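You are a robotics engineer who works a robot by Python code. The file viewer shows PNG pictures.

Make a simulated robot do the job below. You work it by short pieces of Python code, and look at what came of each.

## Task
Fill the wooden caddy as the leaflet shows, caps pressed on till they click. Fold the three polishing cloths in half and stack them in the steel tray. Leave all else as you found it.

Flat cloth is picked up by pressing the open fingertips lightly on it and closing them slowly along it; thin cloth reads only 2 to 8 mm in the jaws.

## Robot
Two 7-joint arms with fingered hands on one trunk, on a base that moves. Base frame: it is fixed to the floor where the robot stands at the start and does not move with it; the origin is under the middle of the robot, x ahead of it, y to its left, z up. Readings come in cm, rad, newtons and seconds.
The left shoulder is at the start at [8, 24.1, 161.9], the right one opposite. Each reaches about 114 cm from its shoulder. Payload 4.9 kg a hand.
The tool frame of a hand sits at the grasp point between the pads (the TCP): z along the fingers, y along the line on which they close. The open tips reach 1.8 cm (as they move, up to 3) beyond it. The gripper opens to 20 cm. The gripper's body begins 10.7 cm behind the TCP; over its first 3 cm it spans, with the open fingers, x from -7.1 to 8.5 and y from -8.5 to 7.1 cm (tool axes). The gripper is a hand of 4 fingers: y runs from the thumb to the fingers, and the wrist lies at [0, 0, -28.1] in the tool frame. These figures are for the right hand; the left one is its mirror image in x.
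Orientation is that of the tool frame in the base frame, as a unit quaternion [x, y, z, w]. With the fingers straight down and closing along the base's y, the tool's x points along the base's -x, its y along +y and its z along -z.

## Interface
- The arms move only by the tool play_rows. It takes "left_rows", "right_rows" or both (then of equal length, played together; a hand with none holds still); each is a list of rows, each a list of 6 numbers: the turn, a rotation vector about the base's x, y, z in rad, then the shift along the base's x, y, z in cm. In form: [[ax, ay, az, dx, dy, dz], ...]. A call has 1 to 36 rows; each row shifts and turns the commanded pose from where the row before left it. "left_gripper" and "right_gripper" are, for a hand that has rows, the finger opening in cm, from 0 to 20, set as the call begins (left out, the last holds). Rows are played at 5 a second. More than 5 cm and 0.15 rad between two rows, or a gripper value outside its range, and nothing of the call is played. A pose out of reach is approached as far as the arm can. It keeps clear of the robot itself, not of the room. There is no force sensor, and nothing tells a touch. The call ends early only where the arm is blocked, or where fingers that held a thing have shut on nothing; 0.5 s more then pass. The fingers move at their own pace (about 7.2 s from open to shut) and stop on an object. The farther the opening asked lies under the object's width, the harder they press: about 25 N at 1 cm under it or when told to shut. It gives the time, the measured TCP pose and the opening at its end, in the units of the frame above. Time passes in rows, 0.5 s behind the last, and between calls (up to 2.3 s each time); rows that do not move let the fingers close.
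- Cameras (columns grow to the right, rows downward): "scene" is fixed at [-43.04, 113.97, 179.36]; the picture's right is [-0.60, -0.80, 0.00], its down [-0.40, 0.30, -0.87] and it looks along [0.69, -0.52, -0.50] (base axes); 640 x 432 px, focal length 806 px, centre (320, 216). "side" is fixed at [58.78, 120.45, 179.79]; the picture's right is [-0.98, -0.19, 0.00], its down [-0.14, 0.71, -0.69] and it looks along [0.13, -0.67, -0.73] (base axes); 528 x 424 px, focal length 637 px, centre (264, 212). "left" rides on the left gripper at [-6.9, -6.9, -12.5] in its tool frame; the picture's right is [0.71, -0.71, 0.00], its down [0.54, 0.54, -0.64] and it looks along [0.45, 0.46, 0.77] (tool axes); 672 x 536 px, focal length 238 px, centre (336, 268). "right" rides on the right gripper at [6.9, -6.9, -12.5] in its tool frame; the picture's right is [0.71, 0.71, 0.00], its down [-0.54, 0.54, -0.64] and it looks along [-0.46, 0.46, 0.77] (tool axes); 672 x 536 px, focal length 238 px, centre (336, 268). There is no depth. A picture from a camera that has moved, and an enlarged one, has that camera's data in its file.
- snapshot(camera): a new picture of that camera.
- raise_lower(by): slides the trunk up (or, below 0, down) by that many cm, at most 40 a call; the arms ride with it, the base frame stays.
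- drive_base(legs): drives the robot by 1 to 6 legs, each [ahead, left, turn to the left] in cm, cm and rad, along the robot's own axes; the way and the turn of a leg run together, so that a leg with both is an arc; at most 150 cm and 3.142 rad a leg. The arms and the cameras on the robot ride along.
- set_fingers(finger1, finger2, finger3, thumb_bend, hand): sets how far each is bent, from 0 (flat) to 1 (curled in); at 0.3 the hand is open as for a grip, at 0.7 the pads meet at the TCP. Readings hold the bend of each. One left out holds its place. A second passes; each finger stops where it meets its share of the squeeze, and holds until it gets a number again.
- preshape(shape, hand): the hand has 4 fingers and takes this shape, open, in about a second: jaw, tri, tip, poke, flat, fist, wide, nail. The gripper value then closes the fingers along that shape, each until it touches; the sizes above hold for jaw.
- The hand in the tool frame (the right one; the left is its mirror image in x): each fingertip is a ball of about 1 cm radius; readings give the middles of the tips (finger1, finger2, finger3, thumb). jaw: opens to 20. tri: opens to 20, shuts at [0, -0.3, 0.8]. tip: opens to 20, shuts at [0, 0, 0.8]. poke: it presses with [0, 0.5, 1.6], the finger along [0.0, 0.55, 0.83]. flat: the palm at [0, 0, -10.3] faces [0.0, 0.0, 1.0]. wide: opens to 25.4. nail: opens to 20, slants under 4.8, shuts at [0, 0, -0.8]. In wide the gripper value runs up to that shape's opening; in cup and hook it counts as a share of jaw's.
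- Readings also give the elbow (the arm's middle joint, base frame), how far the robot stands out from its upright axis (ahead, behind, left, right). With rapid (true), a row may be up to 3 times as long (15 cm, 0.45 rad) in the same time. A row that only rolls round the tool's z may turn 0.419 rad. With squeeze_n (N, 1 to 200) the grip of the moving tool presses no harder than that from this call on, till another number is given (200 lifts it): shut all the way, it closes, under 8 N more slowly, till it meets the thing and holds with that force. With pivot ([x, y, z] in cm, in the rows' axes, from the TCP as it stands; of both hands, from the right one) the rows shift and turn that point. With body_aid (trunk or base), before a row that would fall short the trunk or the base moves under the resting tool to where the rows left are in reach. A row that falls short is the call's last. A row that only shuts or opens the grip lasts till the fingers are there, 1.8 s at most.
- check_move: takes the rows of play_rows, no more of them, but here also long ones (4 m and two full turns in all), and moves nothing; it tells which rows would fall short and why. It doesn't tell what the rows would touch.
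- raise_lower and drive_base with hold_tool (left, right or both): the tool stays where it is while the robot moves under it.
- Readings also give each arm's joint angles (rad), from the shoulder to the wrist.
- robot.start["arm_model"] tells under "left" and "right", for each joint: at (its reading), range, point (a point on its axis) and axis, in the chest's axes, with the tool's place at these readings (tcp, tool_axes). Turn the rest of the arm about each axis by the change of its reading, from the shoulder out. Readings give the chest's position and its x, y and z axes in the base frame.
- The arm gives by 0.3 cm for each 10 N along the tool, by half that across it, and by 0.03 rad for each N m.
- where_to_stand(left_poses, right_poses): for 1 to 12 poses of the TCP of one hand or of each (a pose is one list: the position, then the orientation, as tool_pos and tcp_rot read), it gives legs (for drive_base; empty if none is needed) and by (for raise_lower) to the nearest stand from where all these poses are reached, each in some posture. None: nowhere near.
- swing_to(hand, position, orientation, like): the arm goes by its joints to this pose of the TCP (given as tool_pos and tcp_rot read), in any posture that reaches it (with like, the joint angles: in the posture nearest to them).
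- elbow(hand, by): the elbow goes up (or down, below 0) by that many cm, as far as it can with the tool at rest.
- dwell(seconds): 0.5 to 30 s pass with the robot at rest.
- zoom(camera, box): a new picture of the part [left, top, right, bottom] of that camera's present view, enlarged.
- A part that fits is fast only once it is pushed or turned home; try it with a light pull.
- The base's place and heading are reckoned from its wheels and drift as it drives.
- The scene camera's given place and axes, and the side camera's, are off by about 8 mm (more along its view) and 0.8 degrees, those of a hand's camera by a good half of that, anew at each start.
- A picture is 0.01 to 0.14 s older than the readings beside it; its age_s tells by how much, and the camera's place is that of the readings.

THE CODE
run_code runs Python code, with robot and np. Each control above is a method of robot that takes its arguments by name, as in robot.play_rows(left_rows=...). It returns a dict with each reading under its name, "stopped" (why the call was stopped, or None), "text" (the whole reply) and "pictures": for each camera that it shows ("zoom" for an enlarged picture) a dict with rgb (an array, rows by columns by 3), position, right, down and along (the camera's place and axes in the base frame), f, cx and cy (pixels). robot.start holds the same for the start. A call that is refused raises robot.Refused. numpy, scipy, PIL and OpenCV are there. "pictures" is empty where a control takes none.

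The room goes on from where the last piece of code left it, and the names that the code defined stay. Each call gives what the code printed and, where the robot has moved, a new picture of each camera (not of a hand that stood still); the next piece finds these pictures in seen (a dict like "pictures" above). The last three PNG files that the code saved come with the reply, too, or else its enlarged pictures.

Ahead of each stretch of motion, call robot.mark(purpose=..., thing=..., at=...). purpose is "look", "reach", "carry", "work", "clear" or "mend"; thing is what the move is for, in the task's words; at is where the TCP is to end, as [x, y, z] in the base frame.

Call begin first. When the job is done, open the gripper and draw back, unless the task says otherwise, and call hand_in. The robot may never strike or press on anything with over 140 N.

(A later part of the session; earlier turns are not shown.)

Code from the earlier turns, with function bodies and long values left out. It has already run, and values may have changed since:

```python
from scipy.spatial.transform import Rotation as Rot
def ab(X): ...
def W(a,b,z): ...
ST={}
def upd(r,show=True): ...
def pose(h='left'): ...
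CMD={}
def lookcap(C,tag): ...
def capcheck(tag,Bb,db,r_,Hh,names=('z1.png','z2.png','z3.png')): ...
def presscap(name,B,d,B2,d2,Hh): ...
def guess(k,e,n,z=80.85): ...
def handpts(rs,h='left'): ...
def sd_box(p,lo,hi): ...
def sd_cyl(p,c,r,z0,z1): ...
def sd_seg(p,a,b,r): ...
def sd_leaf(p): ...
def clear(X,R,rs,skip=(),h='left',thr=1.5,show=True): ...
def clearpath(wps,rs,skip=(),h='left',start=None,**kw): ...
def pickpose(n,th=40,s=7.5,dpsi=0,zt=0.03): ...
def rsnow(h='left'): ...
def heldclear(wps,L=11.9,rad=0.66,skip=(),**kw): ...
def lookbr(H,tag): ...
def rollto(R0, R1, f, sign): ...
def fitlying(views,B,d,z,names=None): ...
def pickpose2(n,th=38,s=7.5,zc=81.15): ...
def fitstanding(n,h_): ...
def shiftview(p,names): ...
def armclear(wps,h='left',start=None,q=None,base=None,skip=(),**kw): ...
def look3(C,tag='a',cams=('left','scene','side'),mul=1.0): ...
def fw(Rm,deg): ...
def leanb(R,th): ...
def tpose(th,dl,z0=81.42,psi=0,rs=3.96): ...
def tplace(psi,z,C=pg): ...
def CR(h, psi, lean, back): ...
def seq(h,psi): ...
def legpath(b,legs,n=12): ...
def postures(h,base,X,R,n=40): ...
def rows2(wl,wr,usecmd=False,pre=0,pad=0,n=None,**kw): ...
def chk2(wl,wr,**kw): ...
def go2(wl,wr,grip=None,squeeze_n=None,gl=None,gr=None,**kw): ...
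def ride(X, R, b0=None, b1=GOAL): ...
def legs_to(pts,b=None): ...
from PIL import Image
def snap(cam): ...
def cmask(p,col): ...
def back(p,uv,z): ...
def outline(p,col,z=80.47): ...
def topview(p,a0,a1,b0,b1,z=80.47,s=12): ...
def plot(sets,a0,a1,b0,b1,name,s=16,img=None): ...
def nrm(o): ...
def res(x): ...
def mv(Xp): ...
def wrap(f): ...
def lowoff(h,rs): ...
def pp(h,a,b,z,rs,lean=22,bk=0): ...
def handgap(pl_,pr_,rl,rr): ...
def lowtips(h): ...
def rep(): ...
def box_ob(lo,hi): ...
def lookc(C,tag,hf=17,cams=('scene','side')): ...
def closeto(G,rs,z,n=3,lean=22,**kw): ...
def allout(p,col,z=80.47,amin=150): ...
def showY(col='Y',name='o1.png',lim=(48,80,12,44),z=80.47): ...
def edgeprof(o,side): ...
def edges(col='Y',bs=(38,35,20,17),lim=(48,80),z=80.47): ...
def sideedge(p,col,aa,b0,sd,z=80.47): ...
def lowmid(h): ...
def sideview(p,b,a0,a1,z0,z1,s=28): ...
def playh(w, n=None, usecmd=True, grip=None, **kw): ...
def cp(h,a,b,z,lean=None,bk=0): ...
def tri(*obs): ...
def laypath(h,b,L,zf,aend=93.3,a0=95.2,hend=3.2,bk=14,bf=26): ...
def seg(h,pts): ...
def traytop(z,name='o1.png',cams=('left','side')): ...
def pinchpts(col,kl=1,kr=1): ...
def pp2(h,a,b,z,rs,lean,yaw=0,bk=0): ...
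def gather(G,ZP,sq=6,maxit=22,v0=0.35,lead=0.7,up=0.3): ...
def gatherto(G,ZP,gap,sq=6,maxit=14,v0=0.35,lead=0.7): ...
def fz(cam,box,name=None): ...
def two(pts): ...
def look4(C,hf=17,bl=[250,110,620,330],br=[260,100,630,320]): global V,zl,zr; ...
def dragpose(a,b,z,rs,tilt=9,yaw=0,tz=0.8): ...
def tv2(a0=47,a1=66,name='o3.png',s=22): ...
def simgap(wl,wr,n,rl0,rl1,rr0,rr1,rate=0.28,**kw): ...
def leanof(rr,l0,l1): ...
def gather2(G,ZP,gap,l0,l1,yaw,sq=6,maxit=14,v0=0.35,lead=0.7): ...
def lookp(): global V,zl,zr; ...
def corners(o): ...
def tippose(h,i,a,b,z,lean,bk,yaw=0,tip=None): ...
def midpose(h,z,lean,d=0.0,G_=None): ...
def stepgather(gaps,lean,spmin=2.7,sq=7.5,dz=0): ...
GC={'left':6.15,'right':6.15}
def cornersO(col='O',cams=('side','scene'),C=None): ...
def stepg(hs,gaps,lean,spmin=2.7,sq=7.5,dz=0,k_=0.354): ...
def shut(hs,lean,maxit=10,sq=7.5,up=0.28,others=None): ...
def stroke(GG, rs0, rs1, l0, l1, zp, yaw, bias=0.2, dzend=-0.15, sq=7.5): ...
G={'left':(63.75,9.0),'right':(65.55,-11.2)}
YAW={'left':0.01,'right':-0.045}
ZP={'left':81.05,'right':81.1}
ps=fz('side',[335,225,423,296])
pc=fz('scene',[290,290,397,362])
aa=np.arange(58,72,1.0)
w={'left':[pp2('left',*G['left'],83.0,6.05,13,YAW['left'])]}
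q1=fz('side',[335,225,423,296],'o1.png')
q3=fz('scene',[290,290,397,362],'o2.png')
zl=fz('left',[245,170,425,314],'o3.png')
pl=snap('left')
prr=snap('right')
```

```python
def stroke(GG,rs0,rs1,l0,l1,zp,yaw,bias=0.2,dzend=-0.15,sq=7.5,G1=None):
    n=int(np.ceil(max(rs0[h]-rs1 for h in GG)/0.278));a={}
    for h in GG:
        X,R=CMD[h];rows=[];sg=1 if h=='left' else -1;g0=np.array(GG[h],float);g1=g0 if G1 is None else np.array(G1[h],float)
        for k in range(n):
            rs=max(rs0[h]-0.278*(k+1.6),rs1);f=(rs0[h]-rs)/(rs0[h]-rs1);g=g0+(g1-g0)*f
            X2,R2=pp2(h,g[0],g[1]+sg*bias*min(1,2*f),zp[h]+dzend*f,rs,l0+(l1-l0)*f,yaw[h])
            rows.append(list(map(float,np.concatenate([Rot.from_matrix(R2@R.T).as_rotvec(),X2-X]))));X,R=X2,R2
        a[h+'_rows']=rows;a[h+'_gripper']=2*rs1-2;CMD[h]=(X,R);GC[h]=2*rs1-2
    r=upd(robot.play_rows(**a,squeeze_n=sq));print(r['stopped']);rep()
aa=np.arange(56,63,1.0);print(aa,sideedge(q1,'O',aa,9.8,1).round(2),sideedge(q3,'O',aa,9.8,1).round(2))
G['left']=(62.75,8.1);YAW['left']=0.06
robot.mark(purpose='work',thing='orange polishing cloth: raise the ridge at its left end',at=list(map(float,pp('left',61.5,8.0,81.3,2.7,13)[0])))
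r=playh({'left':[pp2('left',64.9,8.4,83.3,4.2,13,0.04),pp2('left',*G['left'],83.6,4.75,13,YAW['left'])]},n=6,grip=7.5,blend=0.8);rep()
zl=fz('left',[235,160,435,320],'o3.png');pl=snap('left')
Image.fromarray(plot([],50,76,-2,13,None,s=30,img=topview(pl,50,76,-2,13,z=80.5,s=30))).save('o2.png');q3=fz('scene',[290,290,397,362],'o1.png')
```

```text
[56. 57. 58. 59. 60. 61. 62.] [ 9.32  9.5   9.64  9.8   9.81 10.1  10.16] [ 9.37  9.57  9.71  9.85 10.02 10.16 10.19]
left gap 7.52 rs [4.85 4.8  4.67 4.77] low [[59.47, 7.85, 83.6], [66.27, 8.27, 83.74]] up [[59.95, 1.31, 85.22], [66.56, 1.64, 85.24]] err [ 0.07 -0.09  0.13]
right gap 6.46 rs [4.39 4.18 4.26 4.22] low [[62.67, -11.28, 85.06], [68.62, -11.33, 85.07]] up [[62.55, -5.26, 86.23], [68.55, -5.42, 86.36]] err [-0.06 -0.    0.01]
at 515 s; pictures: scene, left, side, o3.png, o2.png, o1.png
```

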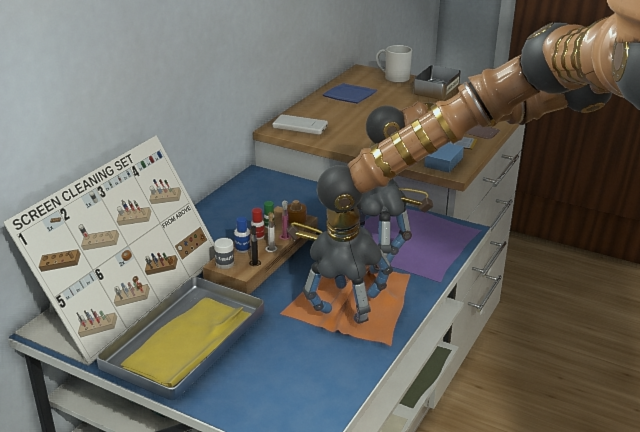

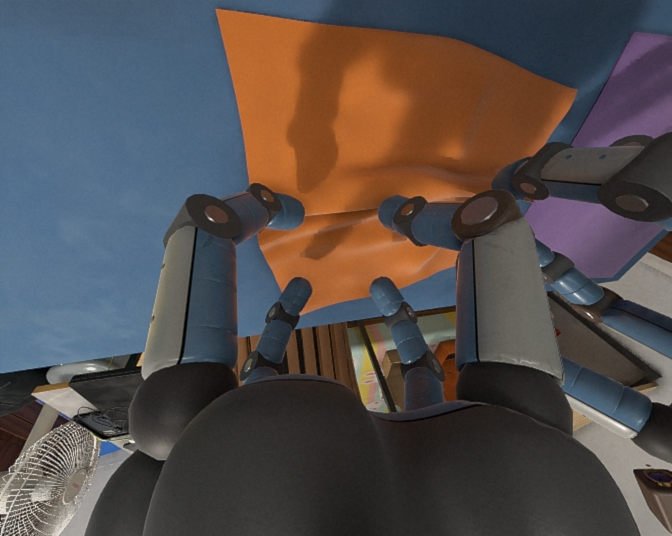

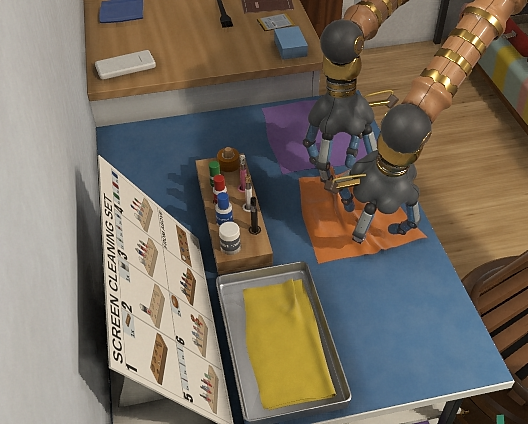

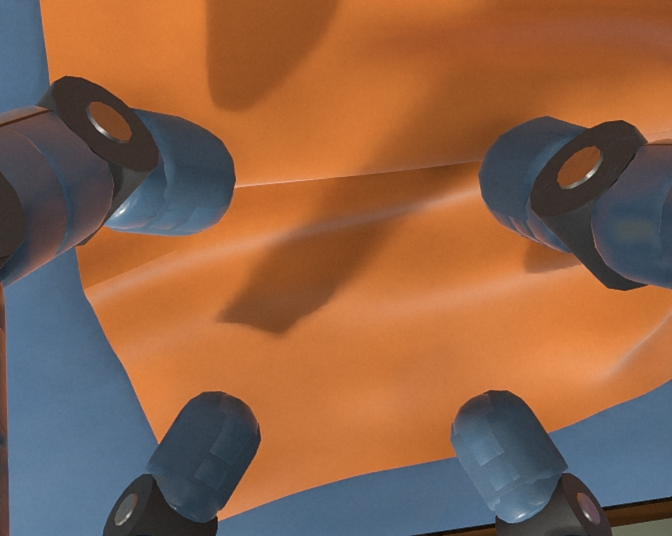

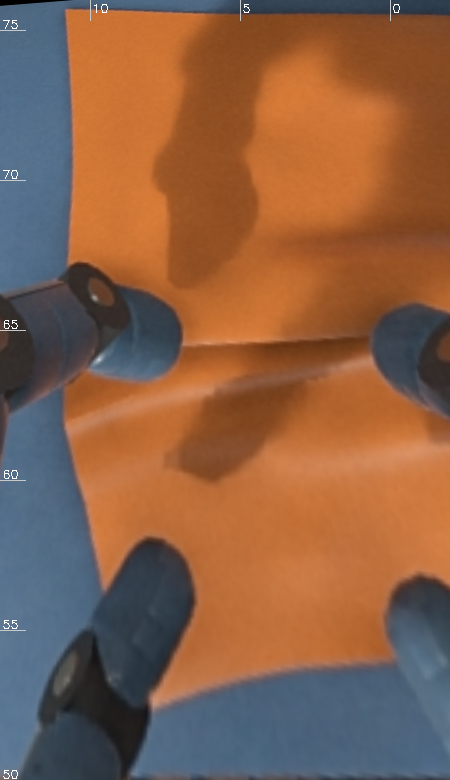

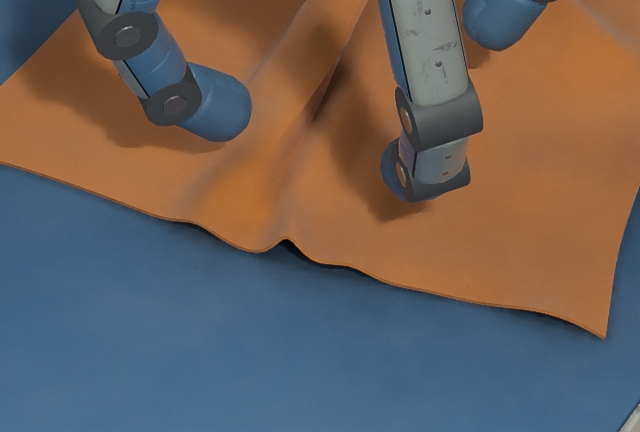

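```python
q1=fz('side',[335,225,423,296]);aa=np.arange(58,69,1.0);print(aa);print(sideedge(q1,'O',aa,10.2,1).round(2));print(sideedge(q3,'O',aa,10.2,1).round(2));print(sideedge(pl,'O',aa,10.2,1).round(2))
G['left']=(63.1,8.5);YAW['left']=0.08;ZP['left']=81.0
r=playh({'left':[pp2('left',*G['left'],82.8,5.4,13,YAW['left'])]},n=3,grip=8.8)
r=playh({'left':[pp2('left',*G['left'],ZP['left'],5.4,13,YAW['left'])]},n=3);rep()
stroke({'left':G['left']},{'left':5.4},3.5,13,13,ZP,YAW,bias=0.25,dzend=-0.08,G1={'left':(61.95,8.4)})
q1=fz('side',[335,225,423,296],'o1.png');q3=fz('scene',[290,290,397,362],'o2.png');zl=fz('left',[245,170,425,314],'o3.png')
```

```text
[58. 59. 60. 61. 62. 63. 64. 65. 66. 67. 68.]
[ 9.87 10.06 10.04 10.26 10.01 10.46 10.81 10.68 10.54 10.67 10.67]
[ 9.91 10.09 10.   10.05 10.17  9.65 10.85 10.7  10.42 10.67 10.68]
[ 9.94 10.14 10.43 10.67 10.89 10.86   nan   nan  9.75  9.7  10.72]
left gap 8.7 rs [5.36 5.3  5.47 5.35] low [[59.41, 8.16, 81.47], [67.04, 8.75, 81.4]] up [[59.91, 0.78, 83.08], [67.51, 1.41, 83.0]] err [0.08 0.04 0.37]
right gap 6.46 rs [4.39 4.18 4.26 4.22] low [[62.65, -11.28, 85.04], [68.59, -11.32, 85.06]] up [[62.51, -5.27, 86.2], [68.51, -5.41, 86.35]] err [-0.09  0.   -0.01]
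None
left gap 4.52 rs [2.82 3.06 2.81 2.91] low [[59.94, 8.24, 81.34], [64.15, 8.31, 81.43]] up [[60.36, 4.25, 82.34], [64.42, 4.37, 82.16]] err [ 0.1  -0.02  0.17]
right gap 6.46 rs [4.39 4.18 4.26 4.22] low [[62.68, -11.3, 85.04], [68.63, -11.34, 85.05]] up [[62.57, -5.28, 86.21], [68.56, -5.44, 86.34]] err [-0.05 -0.02 -0.01]
at 519 s; pictures: scene, left, side, o1.png, o2.png, o3.png
```

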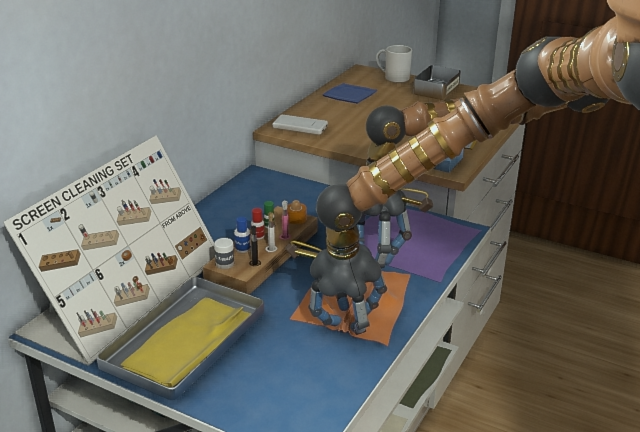

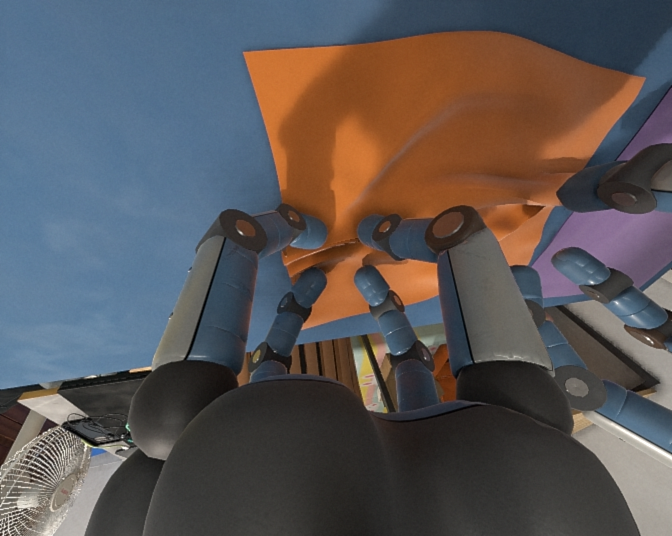

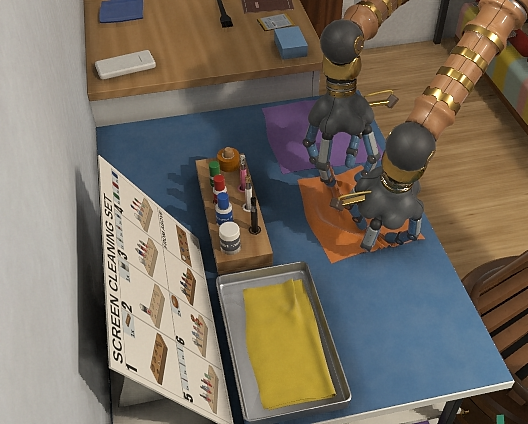

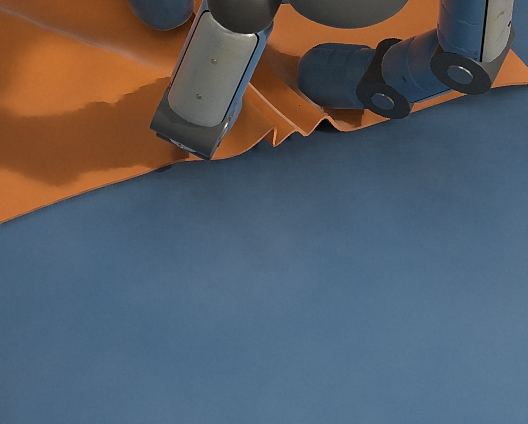

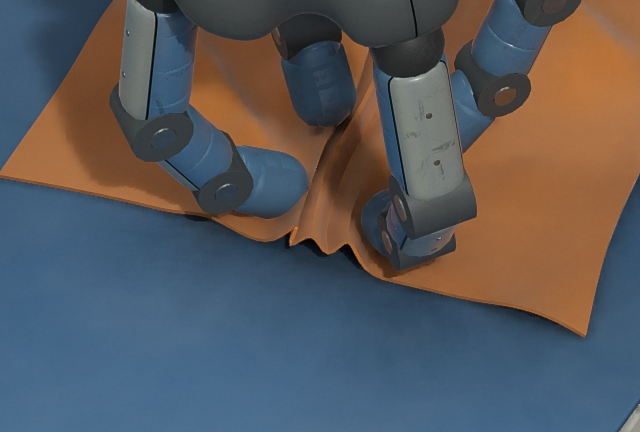

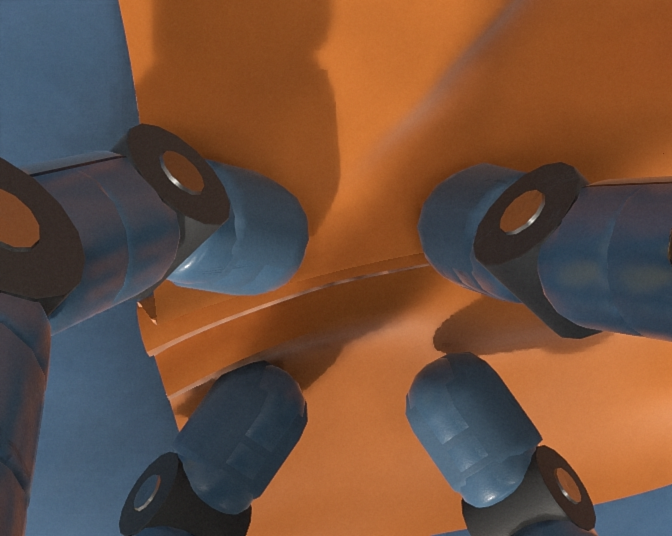

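```python
G['left']=(63.7,8.45);YAW['left']=0.07
w={'left':[pp2('left',62.2,8.4,83.0,3.3,13,0.08),pp2('left',*G['left'],83.4,6.2,13,YAW['left'])]};simgap(w['left'],[CMD['right']],11,3.0,6.2,4.3,4.3)
robot.mark(purpose='work',thing='orange polishing cloth: gather its left end wider',at=list(map(float,w['left'][-1][0])))
r=playh({'left':[w['left'][0]]},n=2)
r=playh({'left':[w['left'][1]]},n=10,grip=10.4);rep()
pl=snap('left');q1=fz('side',[335,225,423,296],'o1.png');q3=fz('scene',[290,290,397,362],'o3.png')
Image.fromarray(plot([],50,77,-2,13,None,s=30,img=topview(pl,50,77,-2,13,z=80.5,s=30))).save('o2.png')
aa=np.arange(58,71,1.0);print(aa);print(sideedge(q1,'O',aa,10.2,1).round(2));print(sideedge(q3,'O',aa,10.2,1).round(2));print(sideedge(pl,'O',aa,10.2,1).round(2))
```

```text
gaps [5.1, 4.9, 4.8, 4.5, 4.1, 3.7, 3.2, 2.6, 2.1, 1.7, 1.4] {}
left gap 10.37 rs [6.05 6.12 6.12 6.22] low [[59.52, 8.15, 83.57], [68.1, 8.63, 83.55]] up [[60.06, -0.3, 85.49], [68.78, 0.22, 85.45]] err [ 0.1  -0.    0.11]
right gap 6.46 rs [4.39 4.18 4.26 4.22] low [[62.68, -11.27, 85.04], [68.63, -11.32, 85.05]] up [[62.56, -5.26, 86.21], [68.56, -5.42, 86.34]] err [-0.05  0.   -0.01]
[58. 59. 60. 61. 62. 63. 64. 65. 66. 67. 68. 69. 70.]
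[ 9.78  9.93  9.73  9.86  9.85  9.38  9.79  9.99  9.96 10.18 10.35 10.48 10.65]
[ 9.81  9.97  9.87  9.08  9.56  9.73  9.13  9.96  9.88 10.22 10.4  10.53 10.69]
[ 9.81  9.99 10.36 10.56 10.53 10.35 10.28 10.23   nan   nan 10.55 10.45 10.7 ]
at 522 s; pictures: scene, left, side, o1.png, o3.png, o2.png
```

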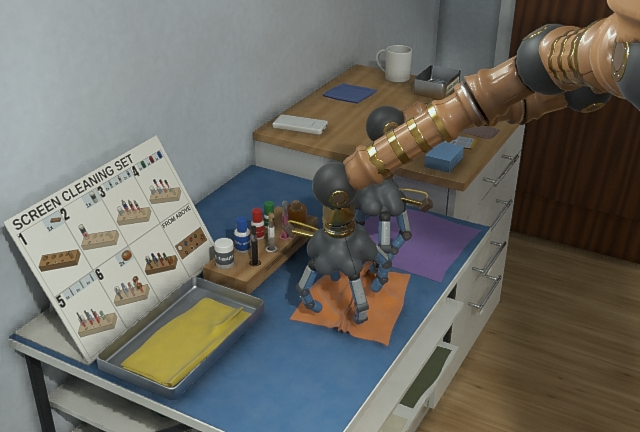

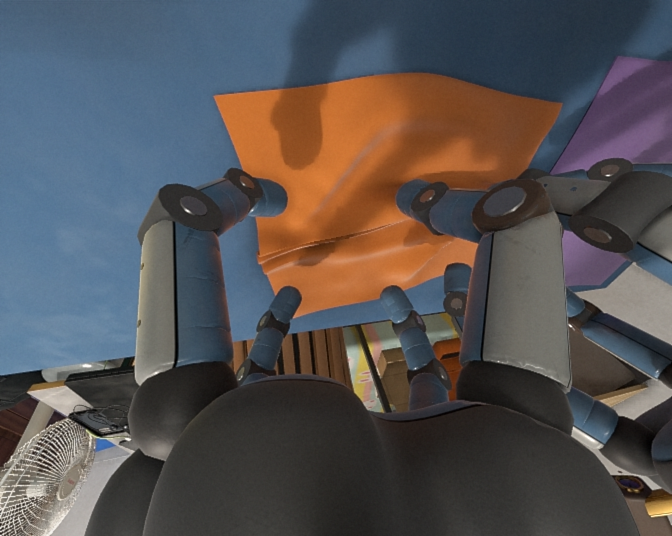

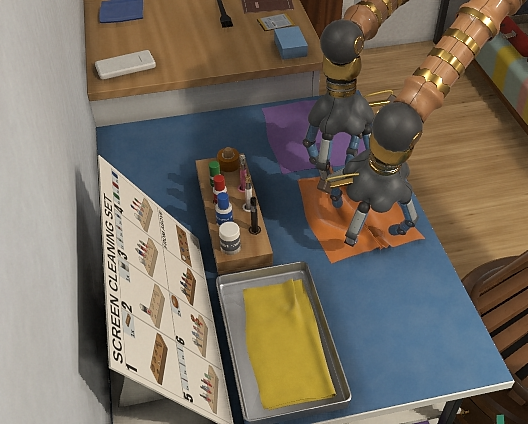

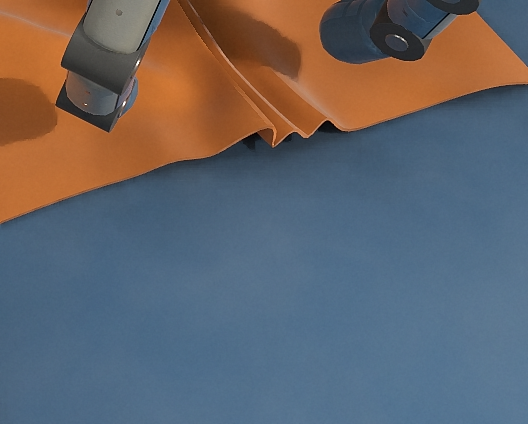

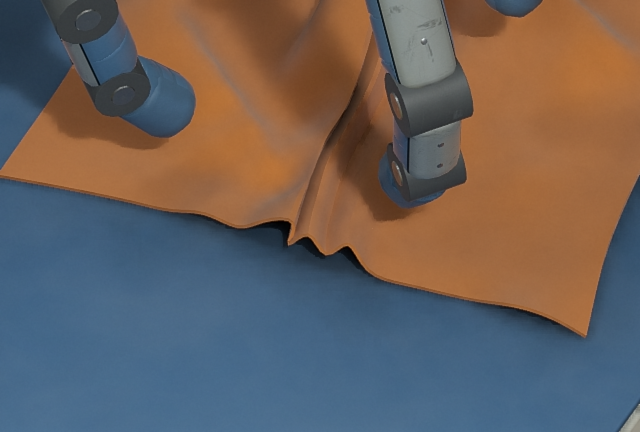

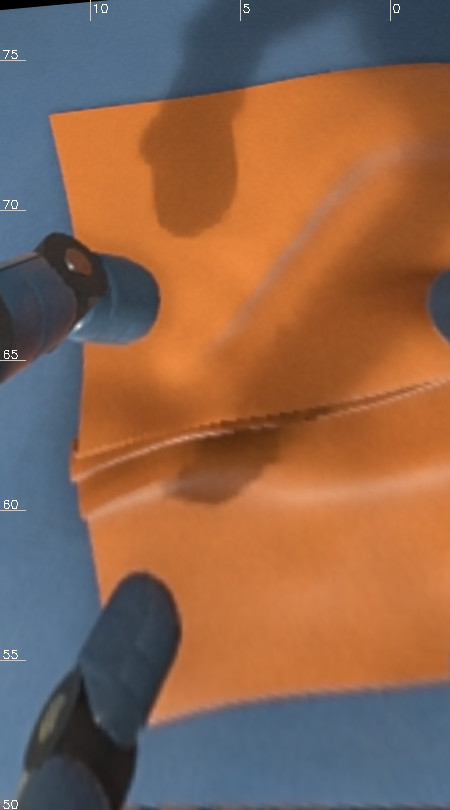

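```python
G['left']=(63.0,8.2);YAW['left']=0.02
r=playh({'left':[pp2('left',*G['left'],82.6,5.15,13,YAW['left'])]},n=4,grip=8.3)
r=playh({'left':[pp2('left',*G['left'],ZP['left'],5.15,13,YAW['left'])]},n=3);rep()
stroke({'left':G['left']},{'left':5.15},2.7,13,13,ZP,YAW,bias=0.3,dzend=-0.1,G1={'left':(62.1,8.2)})
pl=snap('left');q1=fz('side',[335,225,423,296],'o1.png');q3=fz('scene',[290,290,397,362],'o2.png');zl=fz('left',[245,170,425,314],'o3.png')
e=edges('O',bs=(8.2,8.6),lim=(50,81));print('NL',ab(back(q3,np.array([[586.,337]]),80.47)[0]))
```

```text
left gap 8.44 rs [5.01 5.   5.04 5.17] low [[59.58, 8.15, 81.54], [66.69, 8.3, 81.53]] up [[59.68, 1.23, 82.97], [66.89, 1.22, 82.93]] err [0.13 0.09 0.33]
right gap 6.46 rs [4.39 4.18 4.26 4.22] low [[62.66, -11.26, 85.03], [68.6, -11.31, 85.04]] up [[62.54, -5.25, 86.2], [68.53, -5.4, 86.33]] err [-0.08  0.02 -0.02]
None
left gap 3.34 rs [2.5  2.37 2.74 2.7 ] low [[60.63, 7.93, 81.39], [64.25, 7.99, 81.41]] up [[60.44, 4.47, 82.13], [64.36, 4.58, 82.15]] err [ 0.24 -0.28  0.39]
right gap 6.46 rs [4.39 4.18 4.26 4.22] low [[62.67, -11.3, 85.03], [68.62, -11.35, 85.04]] up [[62.55, -5.29, 86.2], [68.55, -5.44, 86.33]] err [-0.06 -0.02 -0.02]
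far  [71.45 71.35]  near [53.3  53.19]  len [18.14 18.16]  mid [62.38 62.27]
NL [52.41  9.43 80.47]
at 527 s; pictures: scene, left, side, o1.png, o2.png, o3.png
```

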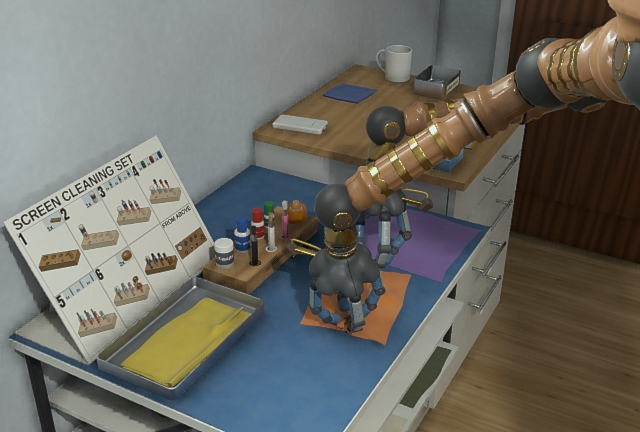

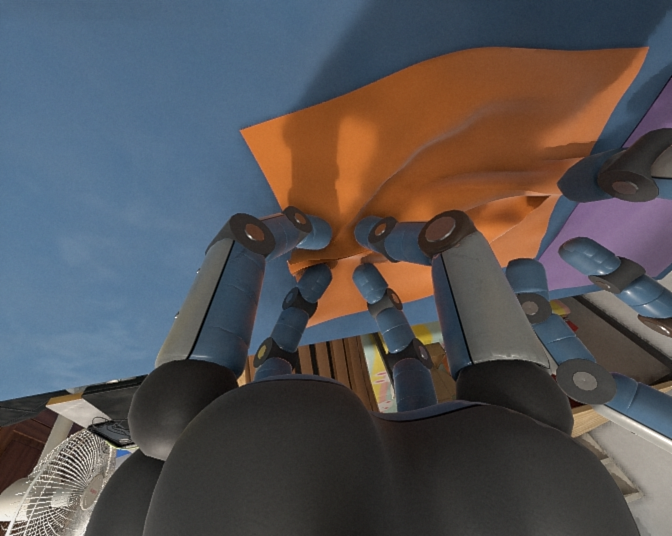

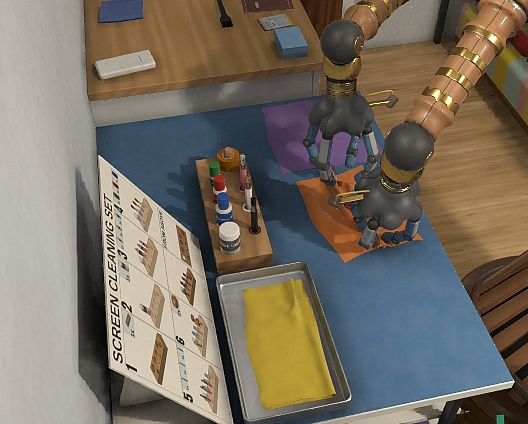

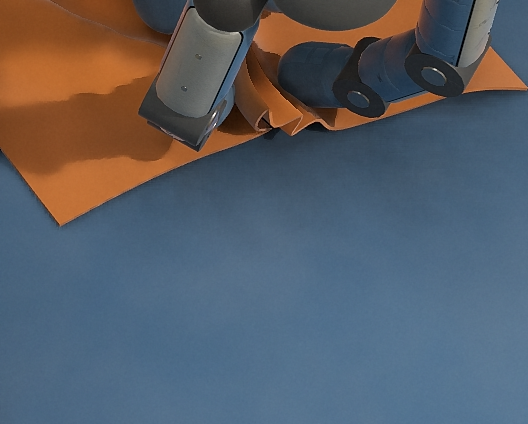

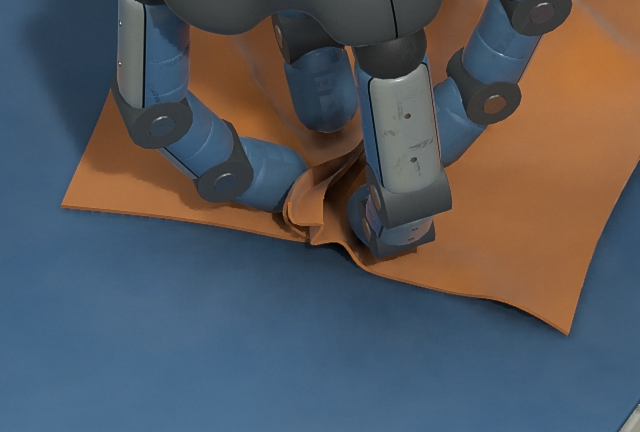

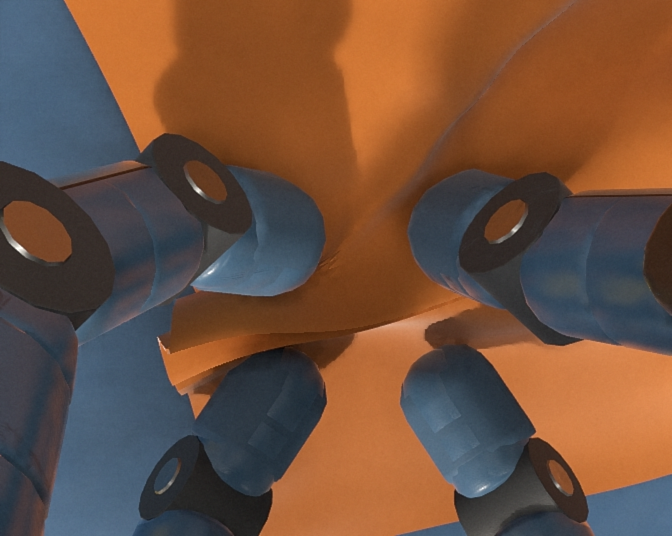

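```python
G['right']=(66.0,-11.35);YAW['right']=0.0;ZR={'right':81.68}
robot.mark(purpose='work',thing='orange polishing cloth: pinch the ridge at its right end',at=list(map(float,pp('right',65.8,-11.3,81.4,1.4,13)[0])))
r=playh({'right':[pp2('right',*G['right'],81.68,4.3,13)]},n=5);rep()
stroke({'right':G['right']},{'right':4.3},2.4,13,13,ZR,YAW,bias=0.1,dzend=-0.3,G1={'right':(65.8,-11.3)})
G={'left':(62.4,8.1),'right':(65.8,-11.3)}
lookp();q1=fz('side',[295,155,365,211],'o2.png')
```

```text
left gap 3.38 rs [2.64 2.54 2.74 2.7 ] low [[60.68, 8.2, 81.45], [64.19, 8.24, 81.41]] up [[60.44, 4.46, 82.22], [64.36, 4.57, 82.24]] err [ 0.24 -0.29  0.48]
right gap 6.5 rs [4.39 4.18 4.24 4.22] low [[63.02, -11.35, 81.79], [68.97, -11.32, 81.68]] up [[62.89, -5.33, 82.96], [68.88, -5.48, 83.1]] err [-0.02 -0.01  0.06]
None
left gap 3.34 rs [2.68 2.62 2.74 2.7 ] low [[60.49, 8.17, 81.41], [64.22, 8.28, 81.47]] up [[60.42, 4.5, 82.26], [64.34, 4.6, 82.28]] err [ 0.21 -0.26  0.52]
right gap 2.85 rs [1.69 1.88 1.69 2.08] low [[64.3, -11.21, 81.63], [66.96, -10.99, 81.8]] up [[64.57, -8.68, 82.38], [67.08, -8.48, 82.31]] err [-0.02  0.   -0.  ]
at 531 s; pictures: scene, right, side, o1.png, o3.png, o2.png
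```

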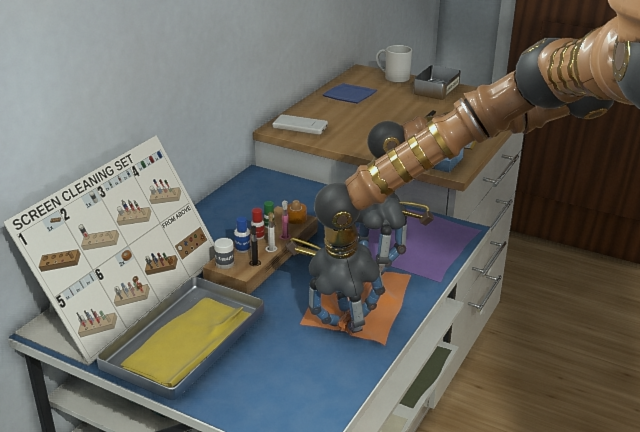

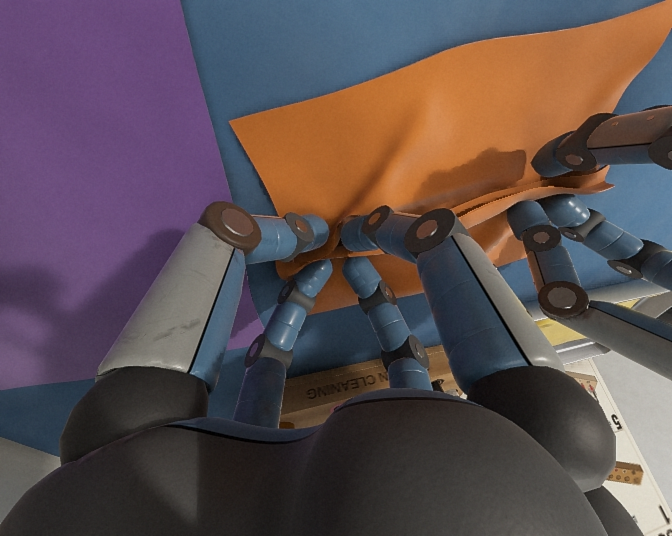

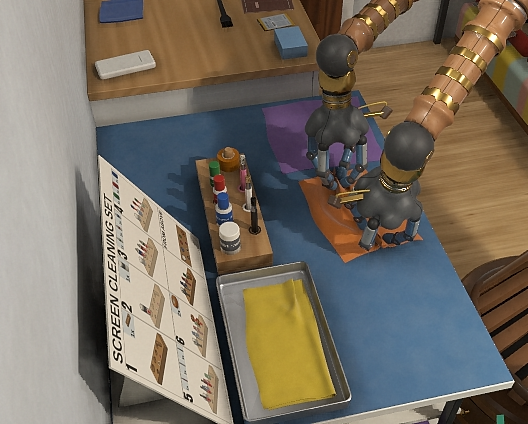

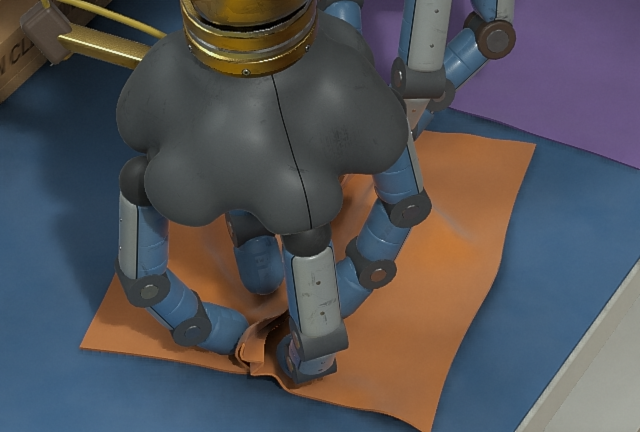

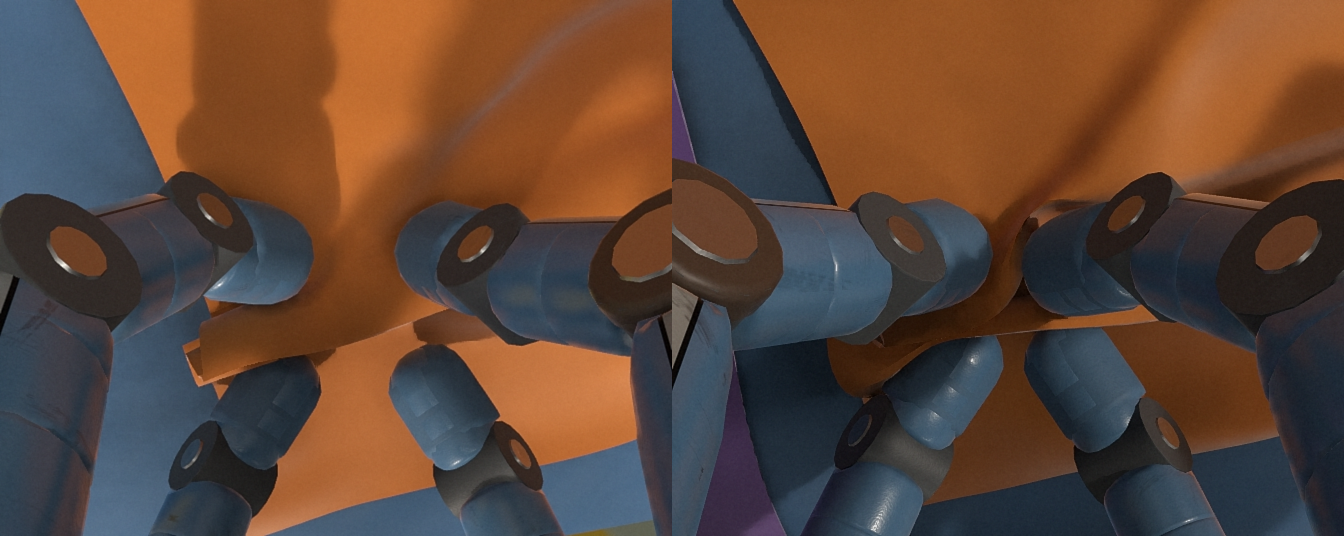

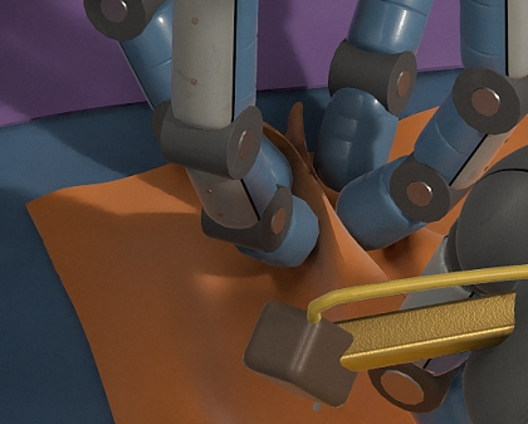

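```python
def shut2(hs,lean,zlow,zup=81.6,maxit=14,sq=7.5,spup=2.6):
    prev={h:None for h in hs};pg={h:99 for h in hs};ph={h:0 for h in hs};done={h:0 for h in hs}
    for it in range(maxit):
        w={}
        for h in hs:
            m=lowmid(h);rr=np.hypot(*m[:2]);lo=lowtips(h)[0];sp=np.linalg.norm(lo[0]-lo[1]);g=ST[h+'_finger_gap']
            v=0.35 if prev[h] is None else float(np.clip(prev[h]-rr,0,0.6));prev[h]=rr
            if ph[h]==0 and it>0 and (sp<spup or abs(g-pg[h])<0.06): ph[h]=1
            elif ph[h]>=1:
                ph[h]+=1;done[h]=done[h]+1 if abs(g-pg[h])<0.08 else 0
            pg[h]=g
            w[h]=[CMD[h] if ph[h]>2 else midpose(h,zup if ph[h] else zlow[h],lean,min(0.7*v,max(rr-1.0,0)))]
        if min(done.values())>=2: break
        playh(w,n=1,grip=0,squeeze_n=sq)
        print(ST['time'],*[(ST[h+'_finger_gap'],lowtips(h)[0].round(2).tolist(),'in %.2f e %.2f'%(np.linalg.norm(np.diff(lowtips(h)[1],axis=0)),(pose(h)[0]-CMD[h][0])[2])) for h in hs])
robot.mark(purpose='work',thing='orange polishing cloth: pinch both ends of its middle line',at=list(map(float,CMD['left'][0])))
shut2(['left','right'],13,{'left':81.15,'right':81.35})
rep();lookp()
```

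```text
531.8 (1.82, [[60.93, 8.06, 81.48], [64.05, 8.06, 81.52]], 'in 2.72 e 0.28') (2.51, [[64.74, -11.28, 81.46], [66.91, -11.01, 81.59]], 'in 1.88 e 0.08')
532.6 (0.0, [[61.54, 7.66, 81.46], [63.7, 7.95, 81.48]], 'in 1.89 e 0.34') (2.24, [[64.66, -11.36, 81.54], [66.83, -11.09, 81.67]], 'in 2.04 e 0.01')
533.3 (0.0, [[61.41, 7.62, 81.75], [63.32, 7.97, 81.76]], 'in 1.86 e 0.10') (2.2, [[64.68, -11.38, 81.51], [66.93, -11.04, 81.69]], 'in 1.93 e -0.02')
533.9 (0.0, [[61.54, 7.72, 81.69], [63.45, 8.07, 81.7]], 'in 1.86 e 0.09') (2.17, [[64.67, -11.34, 81.51], [66.92, -11.0, 81.69]], 'in 1.93 e -0.02')
left gap 0.0 rs [1.3  1.17 1.41 1.12] low [[61.54, 7.72, 81.69], [63.45, 8.07, 81.7]] up [[61.54, 6.14, 81.92], [63.38, 6.39, 81.93]] err [ 0.09 -0.21  0.09]
right gap 2.17 rs [1.28 1.41 1.36 1.62] low [[64.67, -11.34, 81.51], [66.92, -11.0, 81.69]] up [[64.93, -9.31, 81.98], [66.85, -9.31, 82.07]] err [-0.04  0.09 -0.02]
at 534 s; pictures: scene, right, left, side, o1.png, o2.png, o3.png
```

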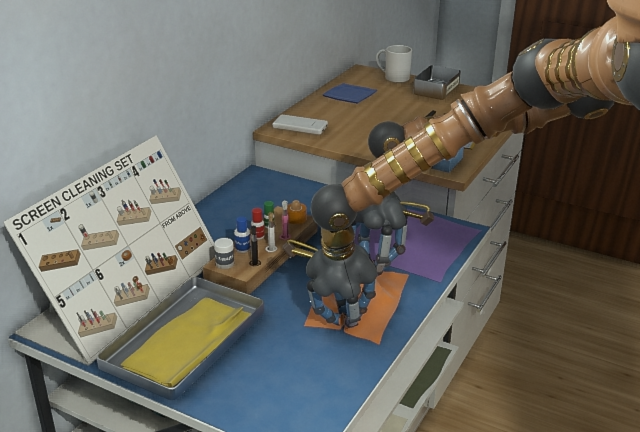

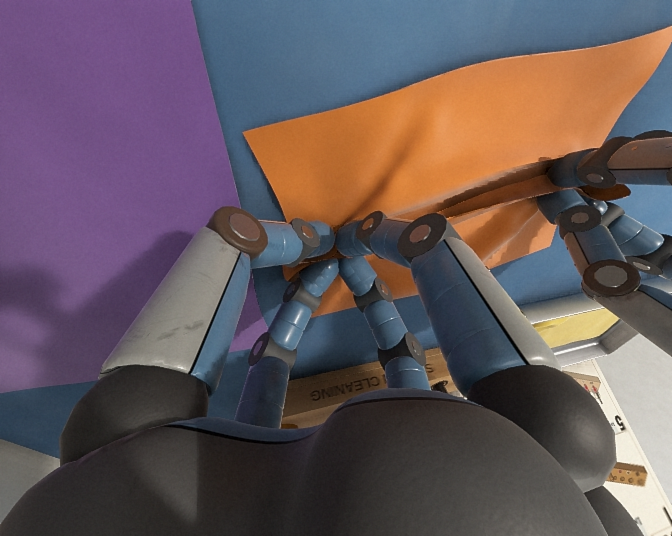

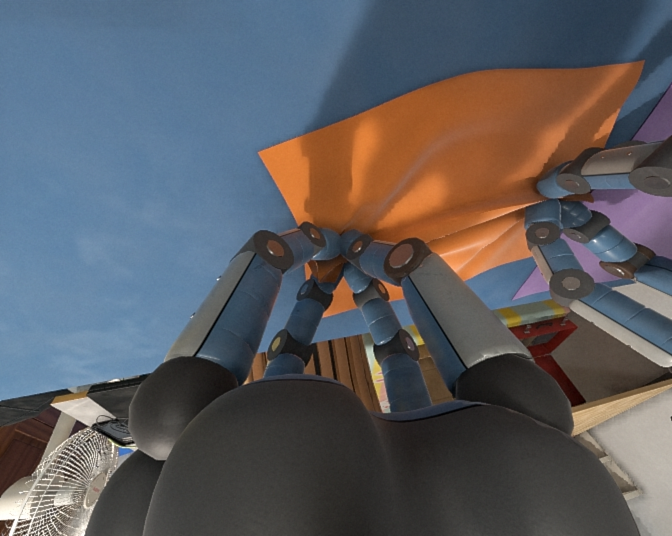

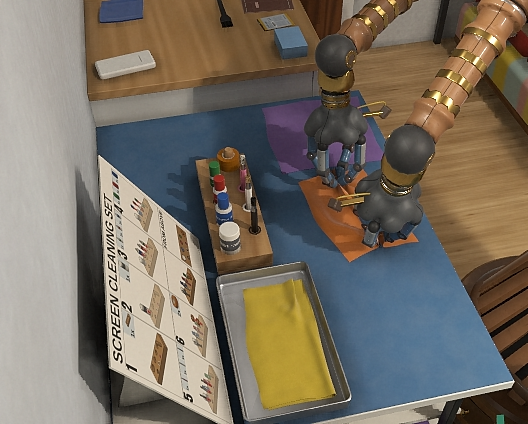

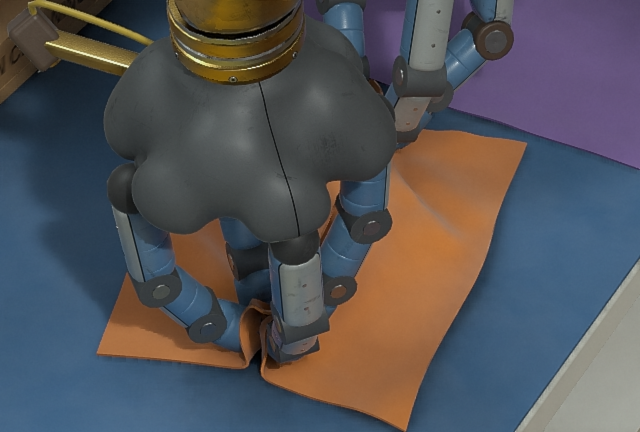

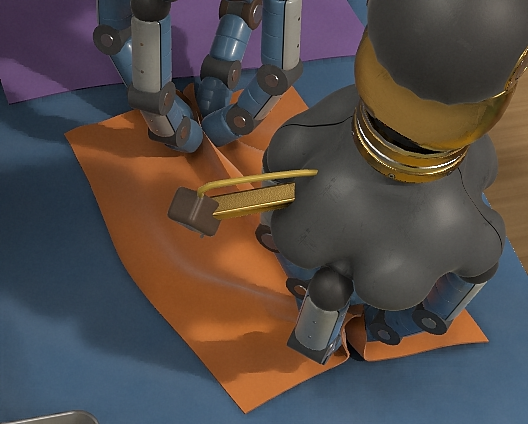

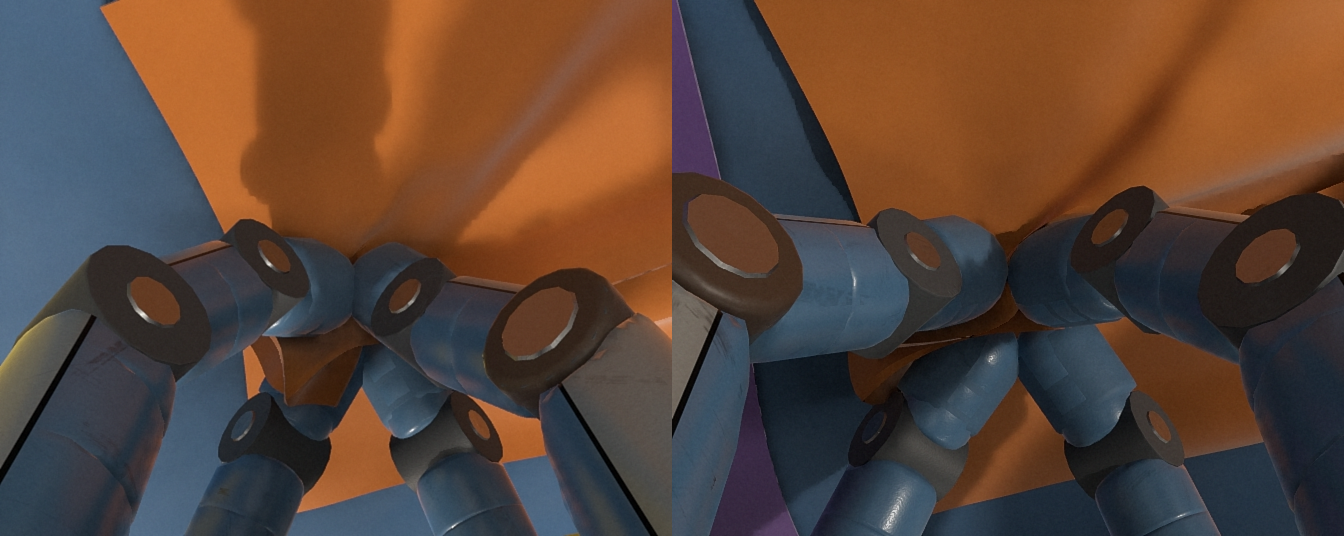

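```python
for k in range(3):
    r=playh({'right':[midpose('right',81.45,13)]},n=2,grip=0,squeeze_n=25);print(ST['time'],ST['right_finger_gap'],lowtips('right'),ab(pose('right')[0]-CMD['right'][0]).round(2))
lookp();q1=fz('side',[295,155,365,211],'o2.png')
```

```text
534.7 1.98 (array([[ 64.78, -11.05,  81.47],
       [ 66.71, -10.8 ,  81.75]]), array([[64.96, -9.52, 81.91],
       [66.78, -9.34, 81.99]])) [-0.06  0.17  0.07]
535.3 1.98 (array([[ 64.84, -11.18,  81.49],
       [ 66.69, -10.89,  81.71]]), array([[64.94, -9.61, 81.88],
       [66.77, -9.43, 81.95]])) [-0.07  0.28  0.12]
535.9 1.98 (array([[ 64.85, -11.19,  81.49],
       [ 66.7 , -10.9 ,  81.71]]), array([[64.95, -9.62, 81.88],
       [66.77, -9.44, 81.95]])) [-0.03  0.25  0.15]
at 536 s; pictures: scene, side, o1.png, o3.png, o2.png
```

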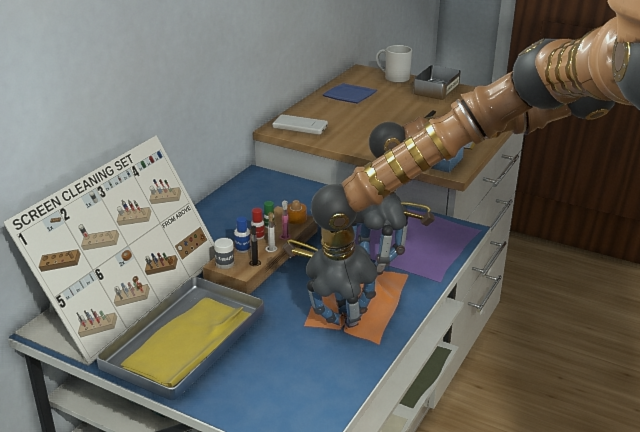

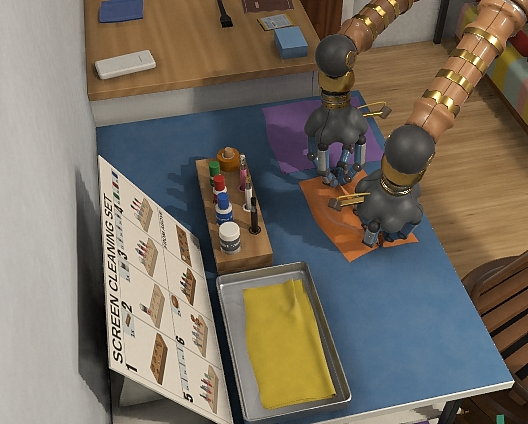

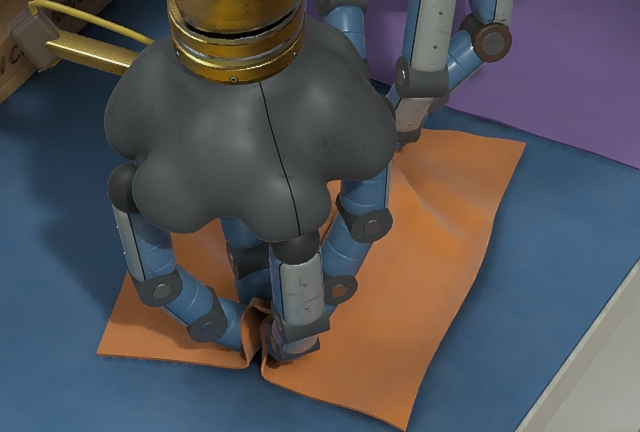

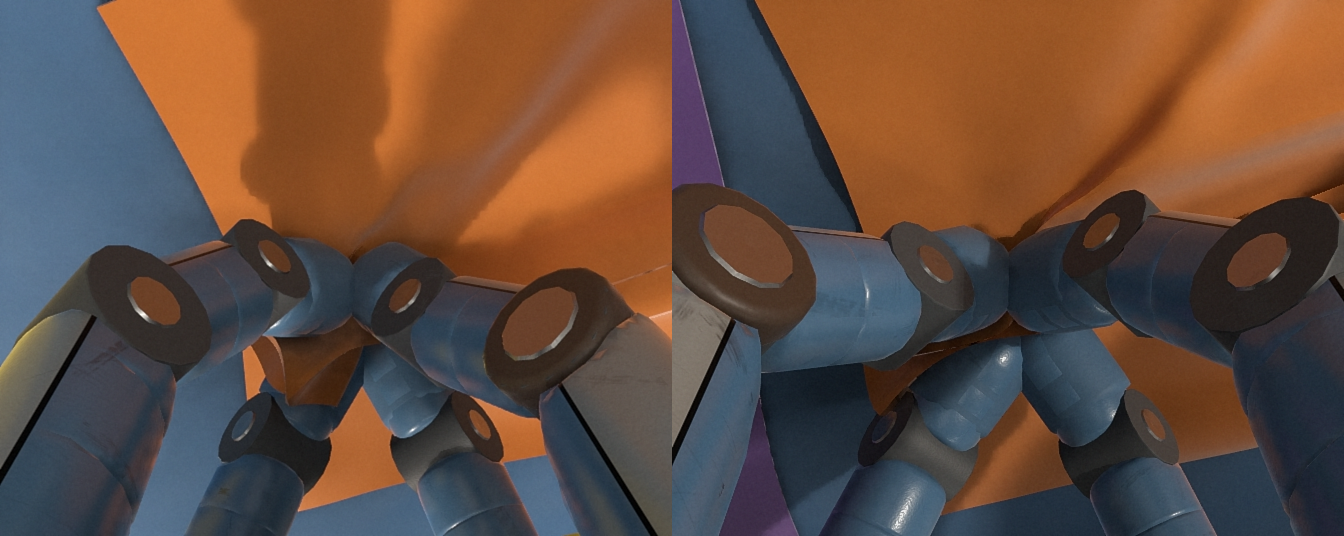

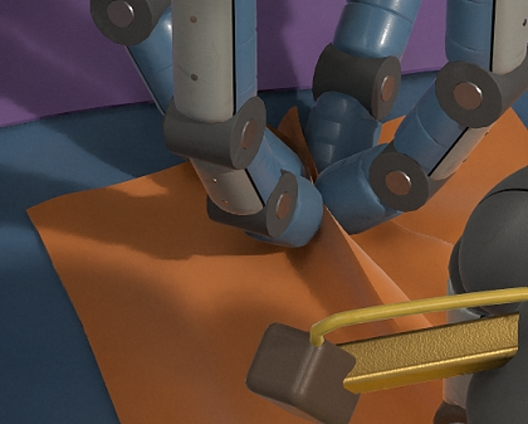

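```python
LM={h:lowmid(h) for h in G};LN=13
w={'left':[cp('left',62.6,7.9,83.0),cp('left',63.2,7.9,86.0)],'right':[cp('right',65.8,-11.0,83.0),cp('right',65.3,-11.1,86.0)]}
robot.mark(purpose='carry',thing='orange polishing cloth: lift it by its middle line',at=list(map(float,w['left'][-1][0])))
r=playh(w,n=9,blend=1.0);print(r['stopped']);rep()
look4(W(64,-1,84),hf=18);zl=fz('left',[225,120,605,330]);zr=fz('right',[225,120,605,330])
Image.fromarray(np.concatenate([np.asarray(zl['rgb'],np.uint8),np.asarray(zr['rgb'],np.uint8)],1)).save('o3.png')
```

```text
None
left gap 0.0 rs [1.3  1.17 1.41 1.12] low [[62.36, 7.71, 86.15], [64.27, 8.01, 86.15]] up [[62.32, 6.13, 86.37], [64.17, 6.34, 86.38]] err [ 0.11 -0.05  0.14]
right gap 1.98 rs [1.05 1.36 1.13 1.28] low [[64.38, -11.19, 85.84], [66.23, -10.9, 86.06]] up [[64.48, -9.61, 86.22], [66.31, -9.44, 86.3]] err [ 0.01  0.06 -0.05]
at 538 s; pictures: scene, right, left, side, o1.png, o2.png, o3.png
```

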